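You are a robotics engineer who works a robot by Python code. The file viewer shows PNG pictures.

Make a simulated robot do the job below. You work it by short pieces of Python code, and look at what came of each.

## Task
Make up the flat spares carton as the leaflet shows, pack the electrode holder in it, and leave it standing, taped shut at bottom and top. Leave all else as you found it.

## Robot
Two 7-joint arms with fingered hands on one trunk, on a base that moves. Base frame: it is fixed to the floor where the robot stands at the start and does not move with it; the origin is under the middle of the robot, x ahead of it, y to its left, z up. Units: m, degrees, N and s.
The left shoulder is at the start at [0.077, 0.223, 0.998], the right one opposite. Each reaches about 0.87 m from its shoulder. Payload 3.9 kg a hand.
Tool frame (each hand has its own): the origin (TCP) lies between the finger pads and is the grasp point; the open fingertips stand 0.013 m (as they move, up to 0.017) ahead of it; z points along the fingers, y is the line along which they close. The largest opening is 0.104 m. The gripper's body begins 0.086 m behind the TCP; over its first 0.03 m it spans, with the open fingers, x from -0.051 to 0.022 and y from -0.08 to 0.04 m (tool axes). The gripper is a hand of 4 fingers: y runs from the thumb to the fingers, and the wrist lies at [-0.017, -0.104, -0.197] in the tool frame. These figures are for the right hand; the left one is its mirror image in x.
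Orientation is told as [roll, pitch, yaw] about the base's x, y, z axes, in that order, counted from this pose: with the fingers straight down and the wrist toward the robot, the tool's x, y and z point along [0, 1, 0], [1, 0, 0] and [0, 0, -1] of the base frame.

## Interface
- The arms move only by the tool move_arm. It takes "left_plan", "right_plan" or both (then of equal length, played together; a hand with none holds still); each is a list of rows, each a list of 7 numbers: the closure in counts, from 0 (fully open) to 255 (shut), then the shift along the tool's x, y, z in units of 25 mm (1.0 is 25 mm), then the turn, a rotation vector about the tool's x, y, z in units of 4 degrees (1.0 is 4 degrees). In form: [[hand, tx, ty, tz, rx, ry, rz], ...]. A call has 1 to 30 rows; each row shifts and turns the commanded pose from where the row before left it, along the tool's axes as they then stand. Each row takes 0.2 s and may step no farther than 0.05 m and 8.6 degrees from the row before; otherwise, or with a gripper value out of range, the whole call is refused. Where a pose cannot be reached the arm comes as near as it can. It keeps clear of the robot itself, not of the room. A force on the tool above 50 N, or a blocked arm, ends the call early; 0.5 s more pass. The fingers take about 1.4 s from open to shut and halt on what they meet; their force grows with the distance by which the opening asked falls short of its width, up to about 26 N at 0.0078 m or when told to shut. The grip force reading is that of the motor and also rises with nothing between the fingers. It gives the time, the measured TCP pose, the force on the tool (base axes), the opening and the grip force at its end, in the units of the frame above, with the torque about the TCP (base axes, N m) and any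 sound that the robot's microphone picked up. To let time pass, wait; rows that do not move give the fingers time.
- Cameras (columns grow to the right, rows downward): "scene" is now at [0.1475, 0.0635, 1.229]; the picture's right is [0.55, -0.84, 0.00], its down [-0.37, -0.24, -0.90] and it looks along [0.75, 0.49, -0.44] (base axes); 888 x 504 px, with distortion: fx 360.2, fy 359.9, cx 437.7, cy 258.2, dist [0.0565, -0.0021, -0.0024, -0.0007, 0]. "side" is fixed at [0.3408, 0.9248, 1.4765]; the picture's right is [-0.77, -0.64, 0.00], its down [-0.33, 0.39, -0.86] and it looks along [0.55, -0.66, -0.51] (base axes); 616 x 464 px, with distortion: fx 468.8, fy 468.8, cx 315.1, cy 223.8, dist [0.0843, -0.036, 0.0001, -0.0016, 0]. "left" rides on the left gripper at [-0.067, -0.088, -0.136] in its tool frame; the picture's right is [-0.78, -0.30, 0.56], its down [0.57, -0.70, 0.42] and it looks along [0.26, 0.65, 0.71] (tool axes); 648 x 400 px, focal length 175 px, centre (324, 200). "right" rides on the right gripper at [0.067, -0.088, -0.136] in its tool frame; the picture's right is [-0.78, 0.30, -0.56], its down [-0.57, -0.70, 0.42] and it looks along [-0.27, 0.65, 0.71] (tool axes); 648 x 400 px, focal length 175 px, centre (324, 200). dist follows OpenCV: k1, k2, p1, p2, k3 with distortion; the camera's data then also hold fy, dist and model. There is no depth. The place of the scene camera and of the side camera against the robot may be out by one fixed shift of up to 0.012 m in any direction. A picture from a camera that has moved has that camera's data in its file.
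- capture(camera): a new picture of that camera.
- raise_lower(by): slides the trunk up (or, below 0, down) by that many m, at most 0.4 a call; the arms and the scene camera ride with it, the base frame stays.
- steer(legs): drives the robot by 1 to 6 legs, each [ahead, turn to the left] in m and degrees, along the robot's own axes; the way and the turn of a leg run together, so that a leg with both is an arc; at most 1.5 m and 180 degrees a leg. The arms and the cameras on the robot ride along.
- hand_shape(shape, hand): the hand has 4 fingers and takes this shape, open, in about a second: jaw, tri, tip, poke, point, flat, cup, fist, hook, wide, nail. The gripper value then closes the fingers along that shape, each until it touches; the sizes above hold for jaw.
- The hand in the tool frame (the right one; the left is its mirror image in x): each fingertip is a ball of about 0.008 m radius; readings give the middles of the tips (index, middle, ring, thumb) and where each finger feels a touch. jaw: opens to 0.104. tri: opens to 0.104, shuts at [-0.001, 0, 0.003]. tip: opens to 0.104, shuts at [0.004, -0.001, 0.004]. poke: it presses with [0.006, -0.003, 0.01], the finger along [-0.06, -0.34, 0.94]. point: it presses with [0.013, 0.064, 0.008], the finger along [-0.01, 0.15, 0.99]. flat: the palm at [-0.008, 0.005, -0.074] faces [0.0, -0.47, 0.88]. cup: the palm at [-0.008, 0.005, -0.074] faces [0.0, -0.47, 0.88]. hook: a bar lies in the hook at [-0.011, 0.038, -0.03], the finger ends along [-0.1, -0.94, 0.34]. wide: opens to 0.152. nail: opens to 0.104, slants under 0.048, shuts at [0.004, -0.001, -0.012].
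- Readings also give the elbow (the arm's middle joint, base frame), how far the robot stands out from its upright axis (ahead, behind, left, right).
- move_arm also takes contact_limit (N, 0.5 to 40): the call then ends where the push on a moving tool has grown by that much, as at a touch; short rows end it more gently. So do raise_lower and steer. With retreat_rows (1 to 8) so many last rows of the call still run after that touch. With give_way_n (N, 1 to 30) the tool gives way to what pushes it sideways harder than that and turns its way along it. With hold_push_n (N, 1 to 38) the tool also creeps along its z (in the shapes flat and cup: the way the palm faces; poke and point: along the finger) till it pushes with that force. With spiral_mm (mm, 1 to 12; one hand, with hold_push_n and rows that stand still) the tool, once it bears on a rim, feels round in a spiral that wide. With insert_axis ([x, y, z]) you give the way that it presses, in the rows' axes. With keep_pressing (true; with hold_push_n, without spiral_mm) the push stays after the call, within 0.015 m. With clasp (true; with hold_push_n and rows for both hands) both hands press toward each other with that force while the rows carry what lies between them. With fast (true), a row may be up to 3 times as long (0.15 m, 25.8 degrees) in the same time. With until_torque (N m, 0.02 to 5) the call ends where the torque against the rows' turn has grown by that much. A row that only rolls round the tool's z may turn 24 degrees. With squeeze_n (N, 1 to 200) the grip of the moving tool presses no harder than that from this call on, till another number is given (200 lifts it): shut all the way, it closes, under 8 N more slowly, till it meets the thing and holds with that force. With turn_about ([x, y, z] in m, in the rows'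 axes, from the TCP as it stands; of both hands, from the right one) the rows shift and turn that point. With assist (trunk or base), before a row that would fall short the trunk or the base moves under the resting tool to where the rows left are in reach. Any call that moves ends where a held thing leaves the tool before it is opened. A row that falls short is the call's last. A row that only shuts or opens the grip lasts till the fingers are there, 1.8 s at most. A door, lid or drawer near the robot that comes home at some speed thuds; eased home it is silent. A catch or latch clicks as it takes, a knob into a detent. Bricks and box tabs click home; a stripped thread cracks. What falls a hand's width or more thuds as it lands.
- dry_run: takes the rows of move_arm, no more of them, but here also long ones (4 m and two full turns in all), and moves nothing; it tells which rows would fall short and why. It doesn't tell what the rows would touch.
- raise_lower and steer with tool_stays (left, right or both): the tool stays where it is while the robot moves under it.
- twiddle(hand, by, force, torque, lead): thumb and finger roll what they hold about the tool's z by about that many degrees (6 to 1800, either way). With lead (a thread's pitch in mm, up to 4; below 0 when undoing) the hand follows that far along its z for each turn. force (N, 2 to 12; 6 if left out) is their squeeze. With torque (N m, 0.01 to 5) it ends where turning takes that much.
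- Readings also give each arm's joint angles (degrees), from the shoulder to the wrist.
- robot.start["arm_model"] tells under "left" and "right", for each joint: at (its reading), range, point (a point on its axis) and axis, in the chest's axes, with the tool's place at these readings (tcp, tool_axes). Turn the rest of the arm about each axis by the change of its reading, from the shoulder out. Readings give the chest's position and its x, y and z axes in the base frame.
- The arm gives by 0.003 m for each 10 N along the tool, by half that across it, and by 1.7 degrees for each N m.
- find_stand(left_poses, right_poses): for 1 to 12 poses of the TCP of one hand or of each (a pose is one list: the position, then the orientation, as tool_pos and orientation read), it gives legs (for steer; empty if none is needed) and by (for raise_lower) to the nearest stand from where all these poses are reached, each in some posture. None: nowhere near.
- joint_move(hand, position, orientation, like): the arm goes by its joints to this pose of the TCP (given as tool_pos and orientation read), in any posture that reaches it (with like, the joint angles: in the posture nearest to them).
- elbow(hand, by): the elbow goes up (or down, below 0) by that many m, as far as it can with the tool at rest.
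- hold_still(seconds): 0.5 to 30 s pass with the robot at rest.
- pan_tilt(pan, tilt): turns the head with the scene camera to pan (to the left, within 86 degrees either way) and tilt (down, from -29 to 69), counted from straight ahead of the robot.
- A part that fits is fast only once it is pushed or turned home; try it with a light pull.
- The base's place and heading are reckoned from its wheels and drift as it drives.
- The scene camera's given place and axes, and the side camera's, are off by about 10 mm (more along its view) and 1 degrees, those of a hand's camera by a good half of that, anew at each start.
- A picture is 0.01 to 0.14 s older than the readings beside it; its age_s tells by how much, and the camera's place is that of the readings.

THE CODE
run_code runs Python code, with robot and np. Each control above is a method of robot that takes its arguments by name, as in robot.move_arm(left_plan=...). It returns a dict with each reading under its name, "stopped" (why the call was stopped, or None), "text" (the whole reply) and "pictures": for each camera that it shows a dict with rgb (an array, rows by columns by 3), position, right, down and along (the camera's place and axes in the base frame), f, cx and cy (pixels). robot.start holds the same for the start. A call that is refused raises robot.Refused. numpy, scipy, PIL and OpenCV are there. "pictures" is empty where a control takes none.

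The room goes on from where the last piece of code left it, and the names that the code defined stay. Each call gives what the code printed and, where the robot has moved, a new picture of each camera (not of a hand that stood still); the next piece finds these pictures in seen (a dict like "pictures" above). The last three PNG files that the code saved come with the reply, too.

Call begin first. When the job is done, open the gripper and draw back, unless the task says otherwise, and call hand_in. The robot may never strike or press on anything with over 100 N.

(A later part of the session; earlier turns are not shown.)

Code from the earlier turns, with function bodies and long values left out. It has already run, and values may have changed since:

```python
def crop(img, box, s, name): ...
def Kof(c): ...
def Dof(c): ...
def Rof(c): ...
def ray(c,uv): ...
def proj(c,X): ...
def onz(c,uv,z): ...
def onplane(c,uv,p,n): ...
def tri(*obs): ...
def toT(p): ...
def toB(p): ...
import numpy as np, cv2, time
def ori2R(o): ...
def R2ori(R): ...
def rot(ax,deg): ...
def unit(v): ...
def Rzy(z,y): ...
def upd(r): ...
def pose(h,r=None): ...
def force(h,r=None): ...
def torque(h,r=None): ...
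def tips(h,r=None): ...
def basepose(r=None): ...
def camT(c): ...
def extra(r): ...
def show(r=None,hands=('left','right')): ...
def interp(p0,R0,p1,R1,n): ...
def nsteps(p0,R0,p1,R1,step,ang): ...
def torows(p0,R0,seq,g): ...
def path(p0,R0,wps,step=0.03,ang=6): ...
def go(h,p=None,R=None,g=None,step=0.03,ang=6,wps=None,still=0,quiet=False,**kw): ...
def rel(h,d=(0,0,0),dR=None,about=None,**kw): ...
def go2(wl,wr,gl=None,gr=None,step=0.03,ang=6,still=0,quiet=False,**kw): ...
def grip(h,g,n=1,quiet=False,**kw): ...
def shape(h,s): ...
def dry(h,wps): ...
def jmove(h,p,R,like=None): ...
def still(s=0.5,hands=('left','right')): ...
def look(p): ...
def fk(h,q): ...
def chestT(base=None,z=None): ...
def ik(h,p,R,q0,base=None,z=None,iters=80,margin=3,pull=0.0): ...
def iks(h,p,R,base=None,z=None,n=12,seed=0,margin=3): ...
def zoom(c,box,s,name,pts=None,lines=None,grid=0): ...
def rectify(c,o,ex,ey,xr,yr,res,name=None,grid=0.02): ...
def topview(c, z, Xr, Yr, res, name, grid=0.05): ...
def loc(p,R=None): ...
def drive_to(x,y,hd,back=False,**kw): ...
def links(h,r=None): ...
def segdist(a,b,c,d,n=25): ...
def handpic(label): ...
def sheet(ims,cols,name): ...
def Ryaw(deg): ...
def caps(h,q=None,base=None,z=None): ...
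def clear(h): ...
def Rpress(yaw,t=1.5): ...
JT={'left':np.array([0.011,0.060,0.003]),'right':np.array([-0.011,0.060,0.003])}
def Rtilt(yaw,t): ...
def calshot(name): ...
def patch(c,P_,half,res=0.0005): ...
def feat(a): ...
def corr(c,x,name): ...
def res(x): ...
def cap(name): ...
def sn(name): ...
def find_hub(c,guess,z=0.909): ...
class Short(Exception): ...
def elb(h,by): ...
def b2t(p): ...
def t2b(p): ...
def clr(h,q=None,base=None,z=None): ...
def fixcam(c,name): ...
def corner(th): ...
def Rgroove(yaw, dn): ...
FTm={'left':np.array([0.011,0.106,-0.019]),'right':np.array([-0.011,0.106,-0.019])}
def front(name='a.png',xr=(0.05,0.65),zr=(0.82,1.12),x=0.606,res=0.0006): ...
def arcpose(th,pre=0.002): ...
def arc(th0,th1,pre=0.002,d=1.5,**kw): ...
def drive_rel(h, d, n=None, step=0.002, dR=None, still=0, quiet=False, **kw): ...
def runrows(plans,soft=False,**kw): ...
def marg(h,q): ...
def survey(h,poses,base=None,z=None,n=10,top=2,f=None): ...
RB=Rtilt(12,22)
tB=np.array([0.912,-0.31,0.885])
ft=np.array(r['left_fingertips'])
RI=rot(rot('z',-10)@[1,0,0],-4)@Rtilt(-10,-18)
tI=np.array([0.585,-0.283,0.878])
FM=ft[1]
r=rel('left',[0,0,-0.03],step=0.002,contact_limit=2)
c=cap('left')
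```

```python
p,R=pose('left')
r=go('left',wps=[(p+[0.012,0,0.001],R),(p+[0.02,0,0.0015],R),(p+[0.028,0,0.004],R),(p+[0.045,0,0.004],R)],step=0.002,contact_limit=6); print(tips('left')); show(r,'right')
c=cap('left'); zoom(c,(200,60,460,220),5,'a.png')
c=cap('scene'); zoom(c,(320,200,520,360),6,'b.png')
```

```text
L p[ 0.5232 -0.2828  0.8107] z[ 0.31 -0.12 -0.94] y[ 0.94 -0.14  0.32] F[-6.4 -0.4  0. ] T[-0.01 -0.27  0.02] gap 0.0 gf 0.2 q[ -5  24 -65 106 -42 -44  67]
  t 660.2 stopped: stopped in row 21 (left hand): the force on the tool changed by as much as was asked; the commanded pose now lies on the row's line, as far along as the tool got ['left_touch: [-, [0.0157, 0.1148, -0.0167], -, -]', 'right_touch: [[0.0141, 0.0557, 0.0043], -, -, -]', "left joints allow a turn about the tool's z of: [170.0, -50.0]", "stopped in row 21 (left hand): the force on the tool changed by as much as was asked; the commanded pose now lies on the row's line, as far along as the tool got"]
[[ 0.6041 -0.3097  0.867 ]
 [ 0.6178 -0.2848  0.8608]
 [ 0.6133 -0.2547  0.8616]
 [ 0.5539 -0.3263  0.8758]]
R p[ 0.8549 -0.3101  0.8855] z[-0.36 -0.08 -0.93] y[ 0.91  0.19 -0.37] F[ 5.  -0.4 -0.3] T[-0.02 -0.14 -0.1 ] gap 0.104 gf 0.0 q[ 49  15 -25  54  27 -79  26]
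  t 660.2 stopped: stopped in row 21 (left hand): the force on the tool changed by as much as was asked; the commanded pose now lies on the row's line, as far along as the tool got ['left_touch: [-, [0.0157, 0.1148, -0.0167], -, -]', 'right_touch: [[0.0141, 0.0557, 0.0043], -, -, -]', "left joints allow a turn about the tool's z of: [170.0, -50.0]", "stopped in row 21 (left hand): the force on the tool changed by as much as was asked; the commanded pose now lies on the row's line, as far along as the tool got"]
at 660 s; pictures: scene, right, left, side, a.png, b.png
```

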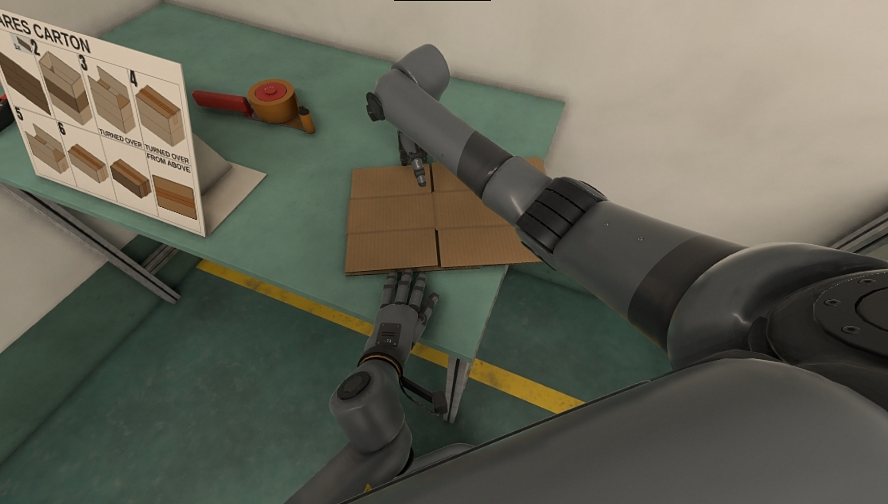

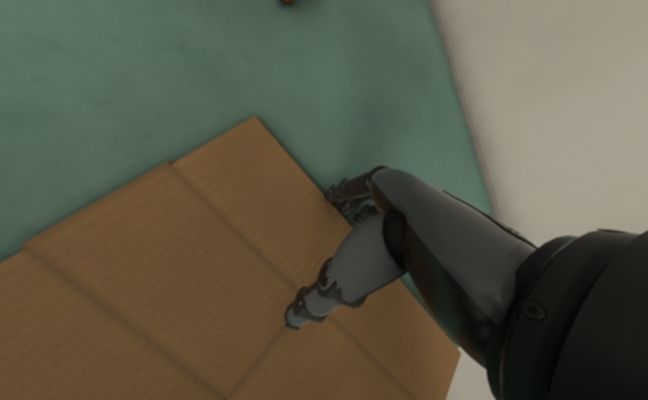

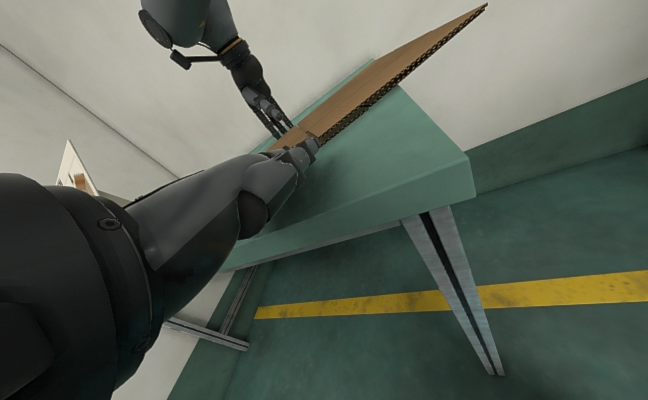

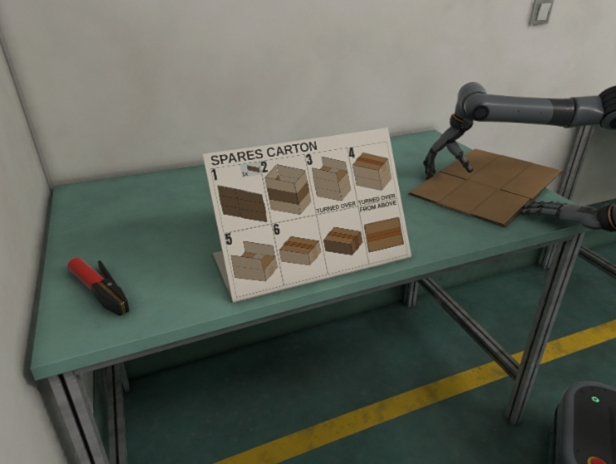

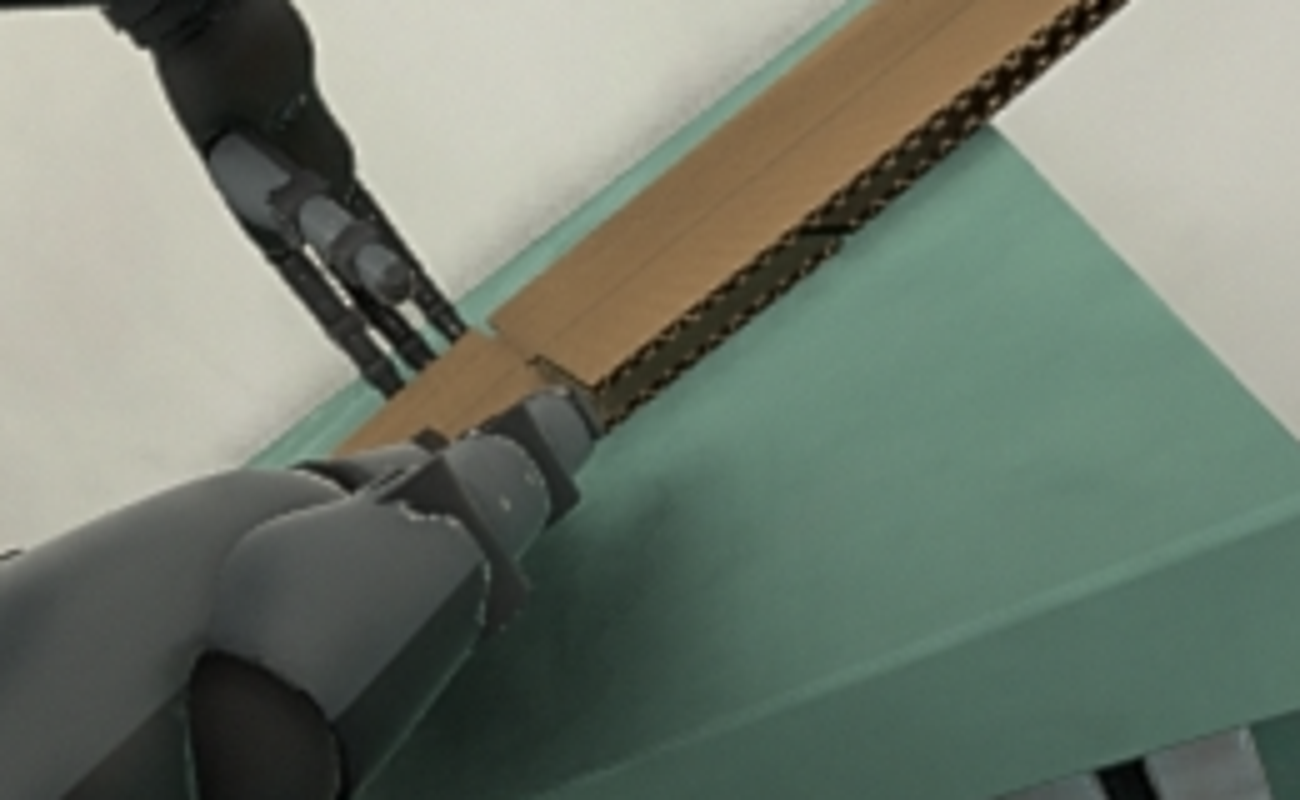

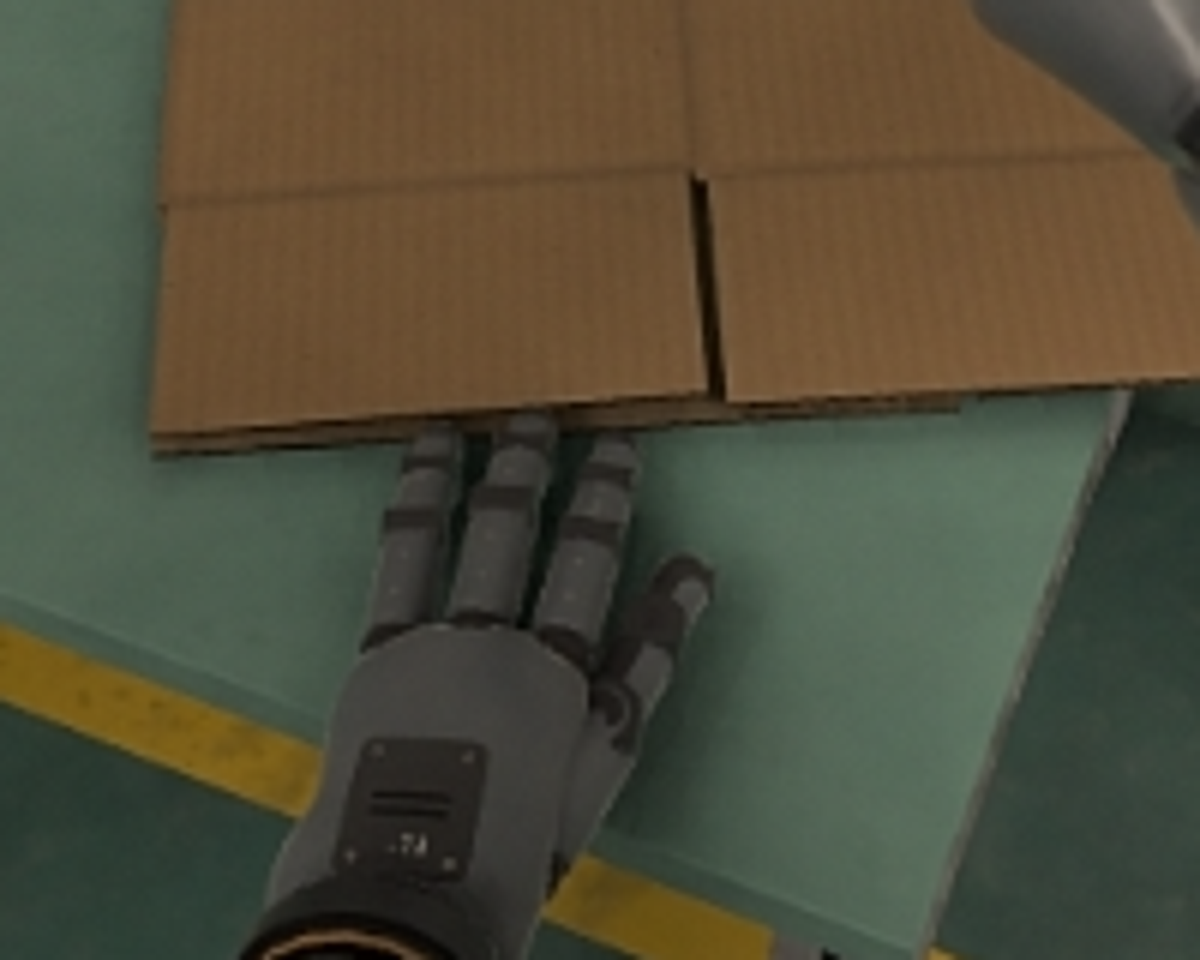

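```python
RI=rot(rot('z',-6)@[1,0,0],-2)@Rtilt(-6,-10)
tI=np.array([0.610,-0.295,0.863]); FM=np.array(r['left_fingertips'][1])
rel('left',[-0.008,0,0],step=0.002,quiet=True)
go('left',tI-RI@FM,RI,step=0.004,ang=2,quiet=True)
r=rel('left',[0,0,-0.012],step=0.001,contact_limit=1.5); print(tips('left'))
p,R=pose('left')
r=go('left',p+[0.02,0,0.0],R,step=0.001,contact_limit=6); print(tips('left')); show(r,'right')
c=cap('scene'); zoom(c,(320,200,520,360),6,'b.png')
c=cap('side'); zoom(c,(440,150,616,270),7,'a.png')
```

```text
L p[ 0.5075 -0.2958  0.8233] z[ 0.17 -0.05 -0.98] y[ 0.98 -0.1   0.17] F[-0.7 -0.1  1.8] T[-0.02 -0.07 -0.01] gap 0.0 gf 0.2 q[ -4  19 -67 110 -33 -60  58]
  t 665.2 stopped: stopped in row 6 (left hand): the force on the tool changed by as much as was asked; the commanded pose now lies on the row's line, as far along as the tool got ['left_touch: [-, [0.01, 0.1144, -0.0187], -, -]', 'right_touch: [[0.0134, 0.0507, 0.0055], -, -, -]', "left joints allow a turn about the tool's z of: [300.0, -50.0]", "stopped in row 6 (left hand): the force on the tool changed by as much as was asked; the commanded pose now lies on the row's line, as far along as the tool got"]
[[ 0.5972 -0.3208  0.8652]
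 [ 0.6091 -0.2943  0.8604]
 [ 0.6026 -0.2651  0.8623]
 [ 0.5499 -0.341   0.8802]]
L p[ 0.5162 -0.2965  0.8249] z[ 0.17 -0.05 -0.98] y[ 0.98 -0.1   0.18] F[-3.3  0.2  2.2] T[ 0.   -0.27 -0.01] gap 0.0 gf 0.0 q[ -3  18 -67 109 -33 -60  58]
  t 667.5 stopped: stopped in row 9 (left hand): the force on the tool changed by as much as was asked; the commanded pose now lies on the row's line, as far along as the tool got ['left_touch: [-, [0.0121, 0.1116, -0.0171], -, -]', 'right_touch: [[0.0135, 0.054, 0.0044], -, -, -]', "left joints allow a turn about the tool's z of: [300.0, -50.0]", "stopped in row 9 (left hand): the force on the tool changed by as much as was asked; the commanded pose now lies on the row's line, as far along as the tool got"]
[[ 0.6056 -0.3215  0.8674]
 [ 0.6163 -0.2953  0.862 ]
 [ 0.611  -0.2658  0.8646]
 [ 0.5582 -0.3418  0.882 ]]
R p[ 0.854  -0.3108  0.8864] z[-0.36 -0.08 -0.93] y[ 0.91  0.19 -0.37] F[ 2.7  0.  -0.3] T[-0.01 -0.05 -0.04] gap 0.1028 gf 0.0 q[ 49  15 -25  54  27 -79  26]
  t 667.5 stopped: stopped in row 9 (left hand): the force on the tool changed by as much as was asked; the commanded pose now lies on the row's line, as far along as the tool got ['left_touch: [-, [0.0121, 0.1116, -0.0171], -, -]', 'right_touch: [[0.0135, 0.054, 0.0044], -, -, -]', "left joints allow a turn about the tool's z of: [300.0, -50.0]", "stopped in row 9 (left hand): the force on the tool changed by as much as was asked; the commanded pose now lies on the row's line, as far along as the tool got"]
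at 668 s; pictures: scene, left, side, b.png, a.png
```

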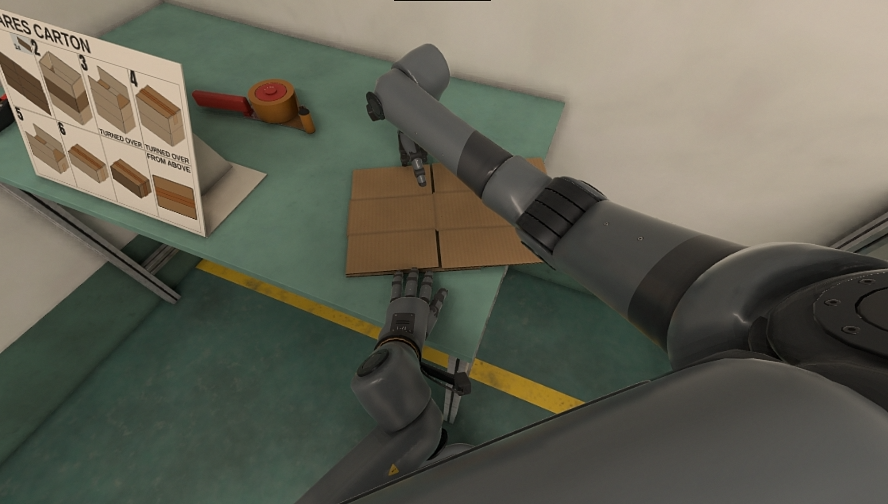

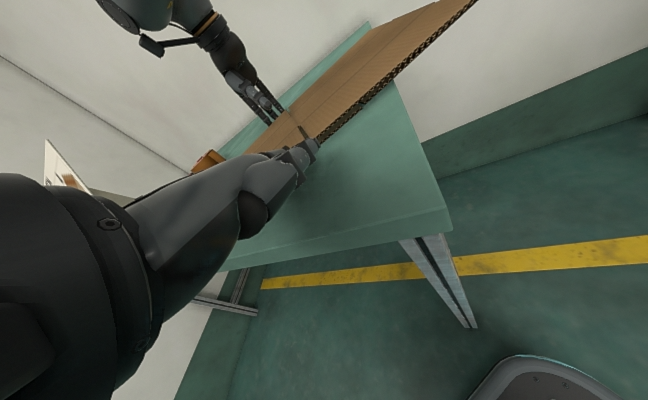

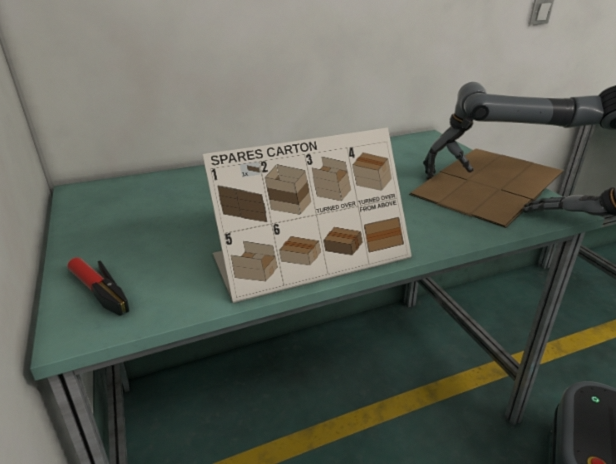

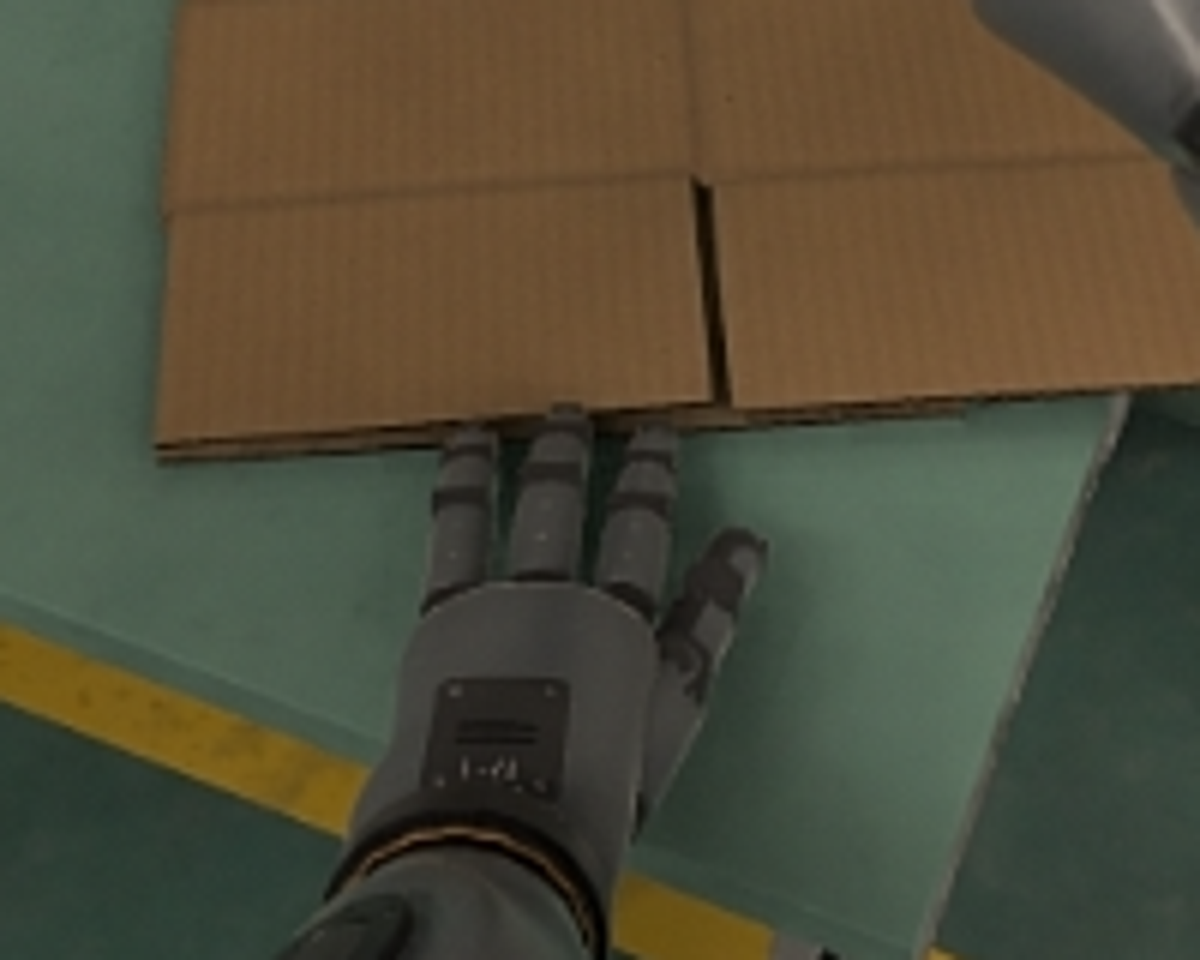

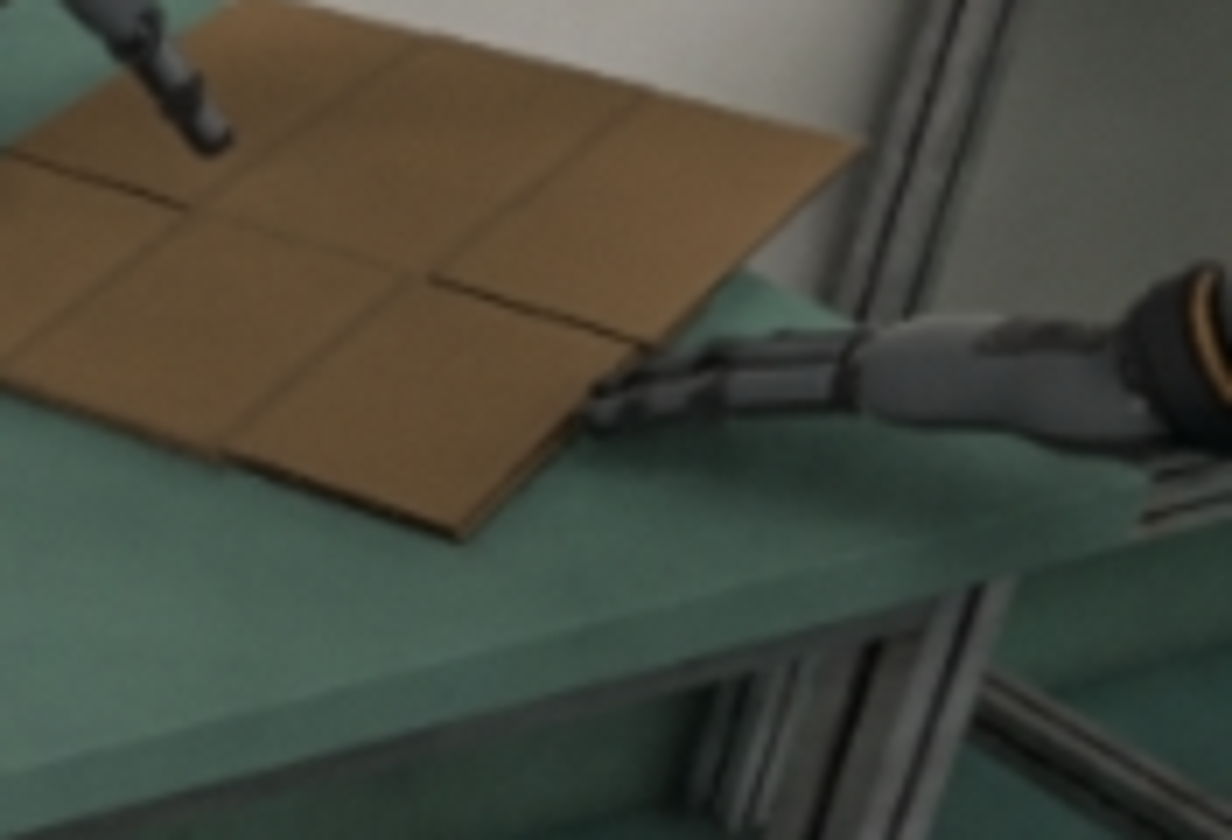

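```python
rel('left',[-0.03,0,0.004],step=0.004,quiet=True)
rel('right',[0.006,0,0.004],step=0.003,quiet=True)
RB=Rtilt(2,22); tB=np.array([0.915,-0.385,0.868])
go('right',tB-RB@JT['right'],RB,step=0.01,quiet=True)
r=rel('right',[0,0,-0.02],step=0.002,contact_limit=3); print(tips('right'))
RI=rot(rot('z',-8)@[1,0,0],-3)@Rtilt(-8,-14)
go('left',np.array([0.57,-0.26,0.866])-RI@FM,RI,step=0.01,quiet=True)
c=cap('left'); rectify(c,[0.617,0,0],[0,-1,0],[0,0,1],(0.28,0.55),(0.835,0.89),0.0002,'a.png',grid=0.01);
c=cap('scene'); topview(c,0.853,(0.55,0.95),(-0.65,-0.05),0.0005,'b.png',grid=0.02);
```

```text
R p[ 0.8606 -0.376   0.885 ] z[-0.37 -0.01 -0.93] y[ 0.93  0.03 -0.37] F[-0.3  1.   3. ] T[-0.03 -0.14  0.01] gap 0.101 gf 0.1 q[ 44  20 -20  59  25 -81  31]
  t 674.1 stopped: stopped in row 7 (right hand): the force on the tool changed by as much as was asked; the commanded pose now lies on the row's line, as far along as the tool got ['right_touch: [-, [-0.0099, 0.0635, 0.0128], -, -]', "right joints allow a turn about the tool's z of: [50.0, -50.0]", "stopped in row 7 (right hand): the force on the tool changed by as much as was asked; the commanded pose now lies on the row's line, as far along as the tool got"]
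[[ 0.9125 -0.362   0.8614]
 [ 0.9153 -0.3856  0.8593]
 [ 0.917  -0.4097  0.8617]
 [ 0.8038 -0.3772  0.9062]]
at 675 s; pictures: scene, right, left, side, a.png, b.png
```

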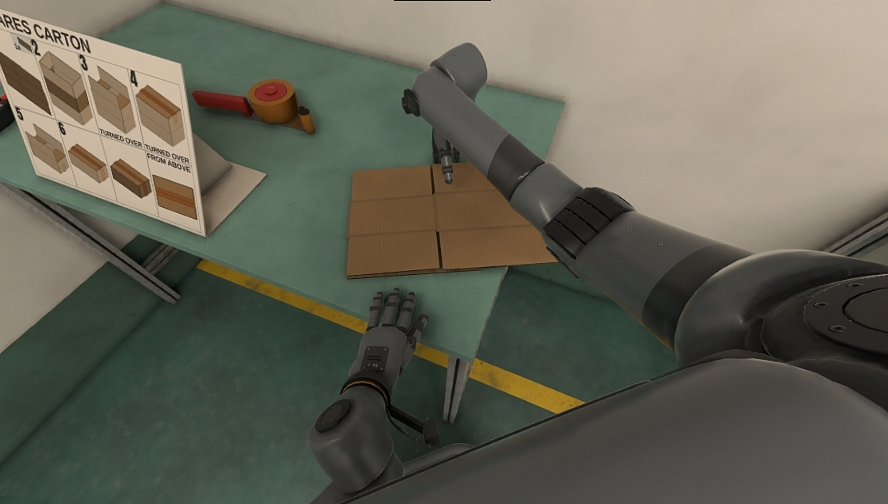

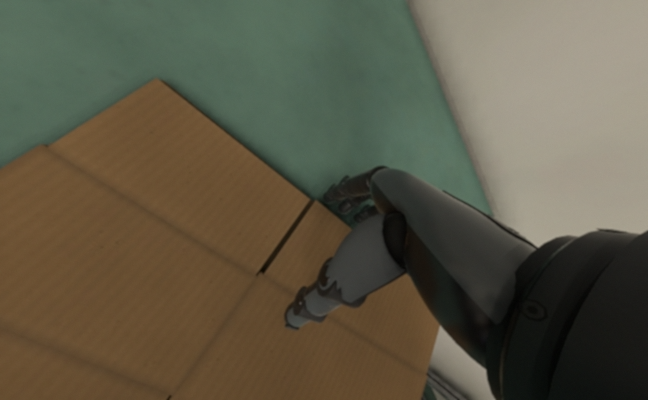

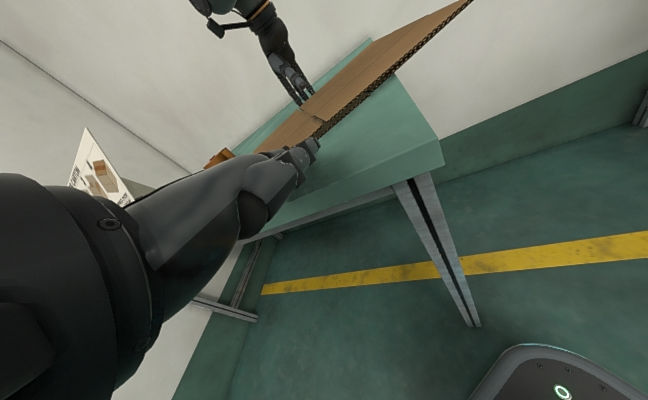

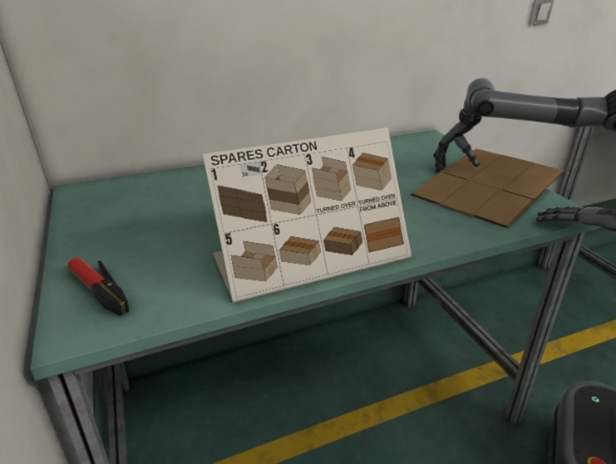

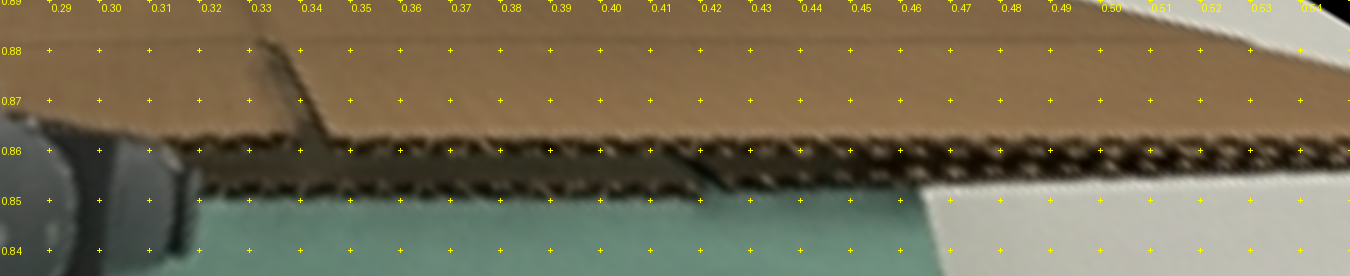

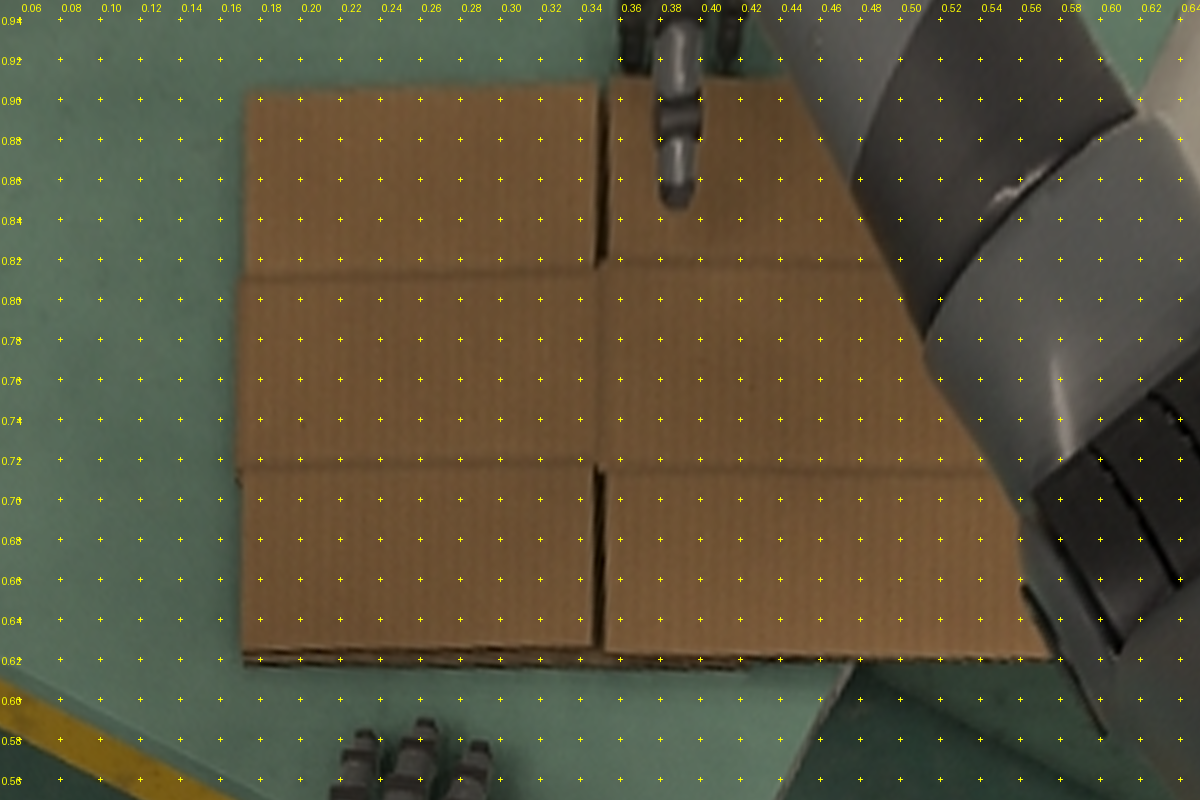

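```python
rel('right',[-0.006,0,0],step=0.002,quiet=True)
RI=Rtilt(-4,-2); FM=np.array(r['left_fingertips'][1])
go('left',np.array([0.595,-0.385,0.868])-RI@FM,RI,step=0.01,quiet=True)
r=rel('left',[0,0,-0.016],step=0.001,contact_limit=1.5); print(tips('left'))
p,R=pose('left')
r=go('left',p+[0.028,0,0.0],R,step=0.001,contact_limit=4); print(tips('left')); show(r,'right')
c=cap('scene'); zoom(c,(400,220,540,330),8,'b.png')
```

```text
L p[ 0.49   -0.3865  0.8318] z[ 0.04  0.   -1.  ] y[ 1.   -0.07  0.04] F[-0.3  0.7  1.5] T[ 0.02 -0.17  0.02] gap 0.0 gf 0.0 q[ -3   0 -73  98 -35 -74  56]
  t 683.8 stopped: stopped in row 15 (left hand): the force on the tool changed by as much as was asked; the commanded pose now lies on the row's line, as far along as the tool got ['left_touch: [-, [0.0118, 0.1068, -0.0131], -, -]', 'right_touch: [-, [-0.0103, 0.0653, 0.0122], -, -]', "left joints allow a turn about the tool's z of: [160.0, -10.0]", "stopped in row 15 (left hand): the force on the tool changed by as much as was asked; the commanded pose now lies on the row's line, as far along as the tool got"]
[[ 0.5851 -0.4095  0.861 ]
 [ 0.5961 -0.3824  0.8563]
 [ 0.5881 -0.3536  0.86  ]
 [ 0.5408 -0.4323  0.8807]]
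L p[ 0.5076 -0.3879  0.8335] z[ 0.05  0.   -1.  ] y[ 1.   -0.07  0.05] F[-4.4  0.7  0.5] T[-0.02 -0.22  0.03] gap 0.0 gf 0.1 q[ -1  -1 -71  96 -34 -73  56]
  t 688.5 stopped: stopped in row 21 (left hand): the force on the tool changed by as much as was asked; the commanded pose now lies on the row's line, as far along as the tool got ['left_touch: [-, [0.0122, 0.1102, -0.0189], -, -]', 'right_touch: [[0.0125, 0.053, 0.0051], -, -, -]', "left joints allow a turn about the tool's z of: [160.0, -10.0]", "stopped in row 21 (left hand): the force on the tool changed by as much as was asked; the commanded pose now lies on the row's line, as far along as the tool got"]
[[ 0.6026 -0.411   0.863 ]
 [ 0.6123 -0.3842  0.8573]
 [ 0.6055 -0.355   0.8621]
 [ 0.5582 -0.4338  0.8826]]
R p[ 0.8558 -0.3769  0.8852] z[-0.36 -0.01 -0.93] y[ 0.93  0.03 -0.36] F[3.9 0.3 0.3] T[-0.02 -0.12 -0.05] gap 0.1009 gf 0.0 q[ 42  20 -20  61  24 -82  31]
  t 688.5 stopped: stopped in row 21 (left hand): the force on the tool changed by as much as was asked; the commanded pose now lies on the row's line, as far along as the tool got ['left_touch: [-, [0.0122, 0.1102, -0.0189], -, -]', 'right_touch: [[0.0125, 0.053, 0.0051], -, -, -]', "left joints allow a turn about the tool's z of: [160.0, -10.0]", "stopped in row 21 (left hand): the force on the tool changed by as much as was asked; the commanded pose now lies on the row's line, as far along as the tool got"]
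at 688 s; pictures: scene, right, left, side, b.png
```

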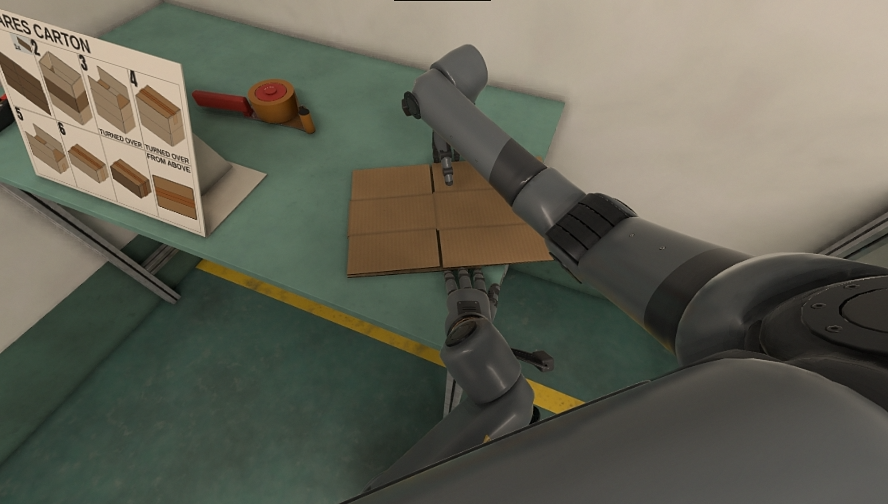

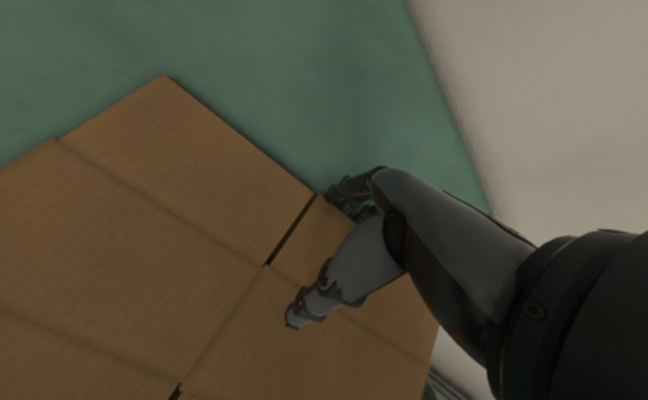

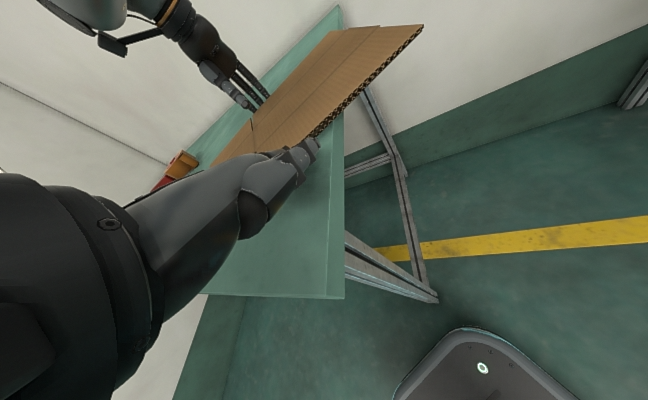

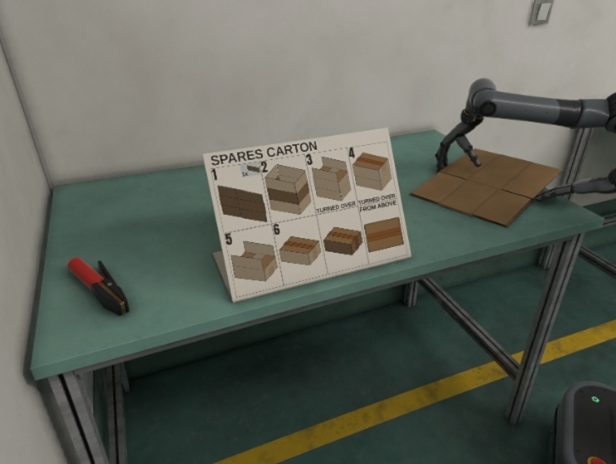

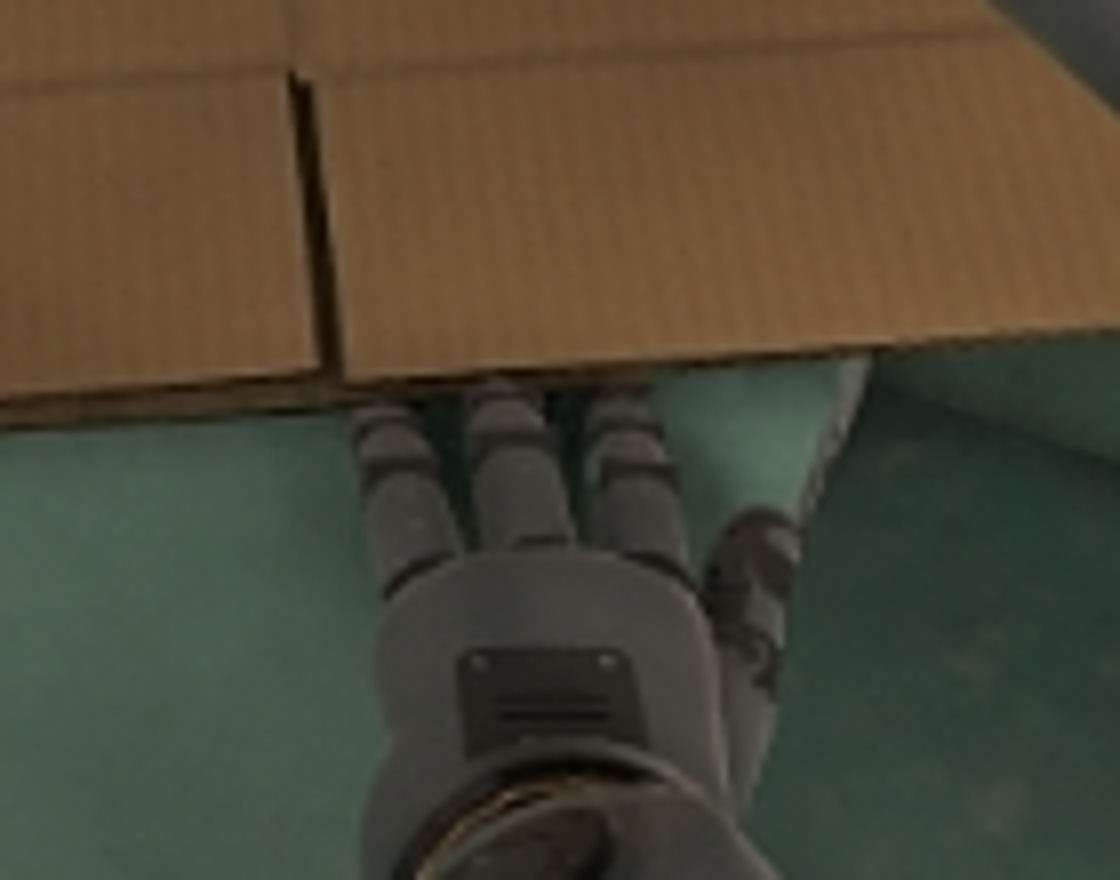

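```python
p,R=pose('left')
r=go('left',wps=[(p+[0.0,0,0.002],R),(p+[0.002,0,0.0035],R),(p+[0.015,0,0.004],R)],step=0.001,contact_limit=6); print(tips('left')); show(r,'right')
c=cap('scene'); zoom(c,(400,220,540,330),8,'b.png')
c=cap('left'); zoom(c,(260,40,440,200),6,'a.png')
```

```text
L p[ 0.5142 -0.3873  0.8348] z[ 0.05  0.   -1.  ] y[ 1.   -0.07  0.05] F[-5.6 -0.8  0.6] T[ 0.03 -0.24  0.01] gap 0.0 gf 0.1 q[  3   0 -72  96 -31 -75  58]
  t 692.1 stopped: stopped in row 15 (left hand): the force on the tool changed by as much as was asked; the commanded pose now lies on the row's line, as far along as the tool got ['left_touch: [-, [0.012, 0.1036, -0.0351], -, -]', 'right_touch: [[0.0114, 0.0468, 0.0078], -, -, -]', "left joints allow a turn about the tool's z of: [150.0, -10.0]", "stopped in row 15 (left hand): the force on the tool changed by as much as was asked; the commanded pose now lies on the row's line, as far along as the tool got"]
[[ 0.6091 -0.4107  0.8644]
 [ 0.6193 -0.3834  0.8607]
 [ 0.6122 -0.3548  0.8637]
 [ 0.5646 -0.4335  0.8839]]
R p[ 0.8585 -0.3767  0.8866] z[-0.35 -0.01 -0.94] y[ 0.94  0.02 -0.35] F[4.8 0.  0.3] T[ 0.04 -0.14 -0.05] gap 0.1011 gf 0.0 q[ 42  20 -20  61  24 -82  32]
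  t 692.1 stopped: stopped in row 15 (left hand): the force on the tool changed by as much as was asked; the commanded pose now lies on the row's line, as far along as the tool got ['left_touch: [-, [0.012, 0.1036, -0.0351], -, -]', 'right_touch: [[0.0114, 0.0468, 0.0078], -, -, -]', "left joints allow a turn about the tool's z of: [150.0, -10.0]", "stopped in row 15 (left hand): the force on the tool changed by as much as was asked; the commanded pose now lies on the row's line, as far along as the tool got"]
at 692 s; pictures: scene, right, left, side, b.png, a.png
```

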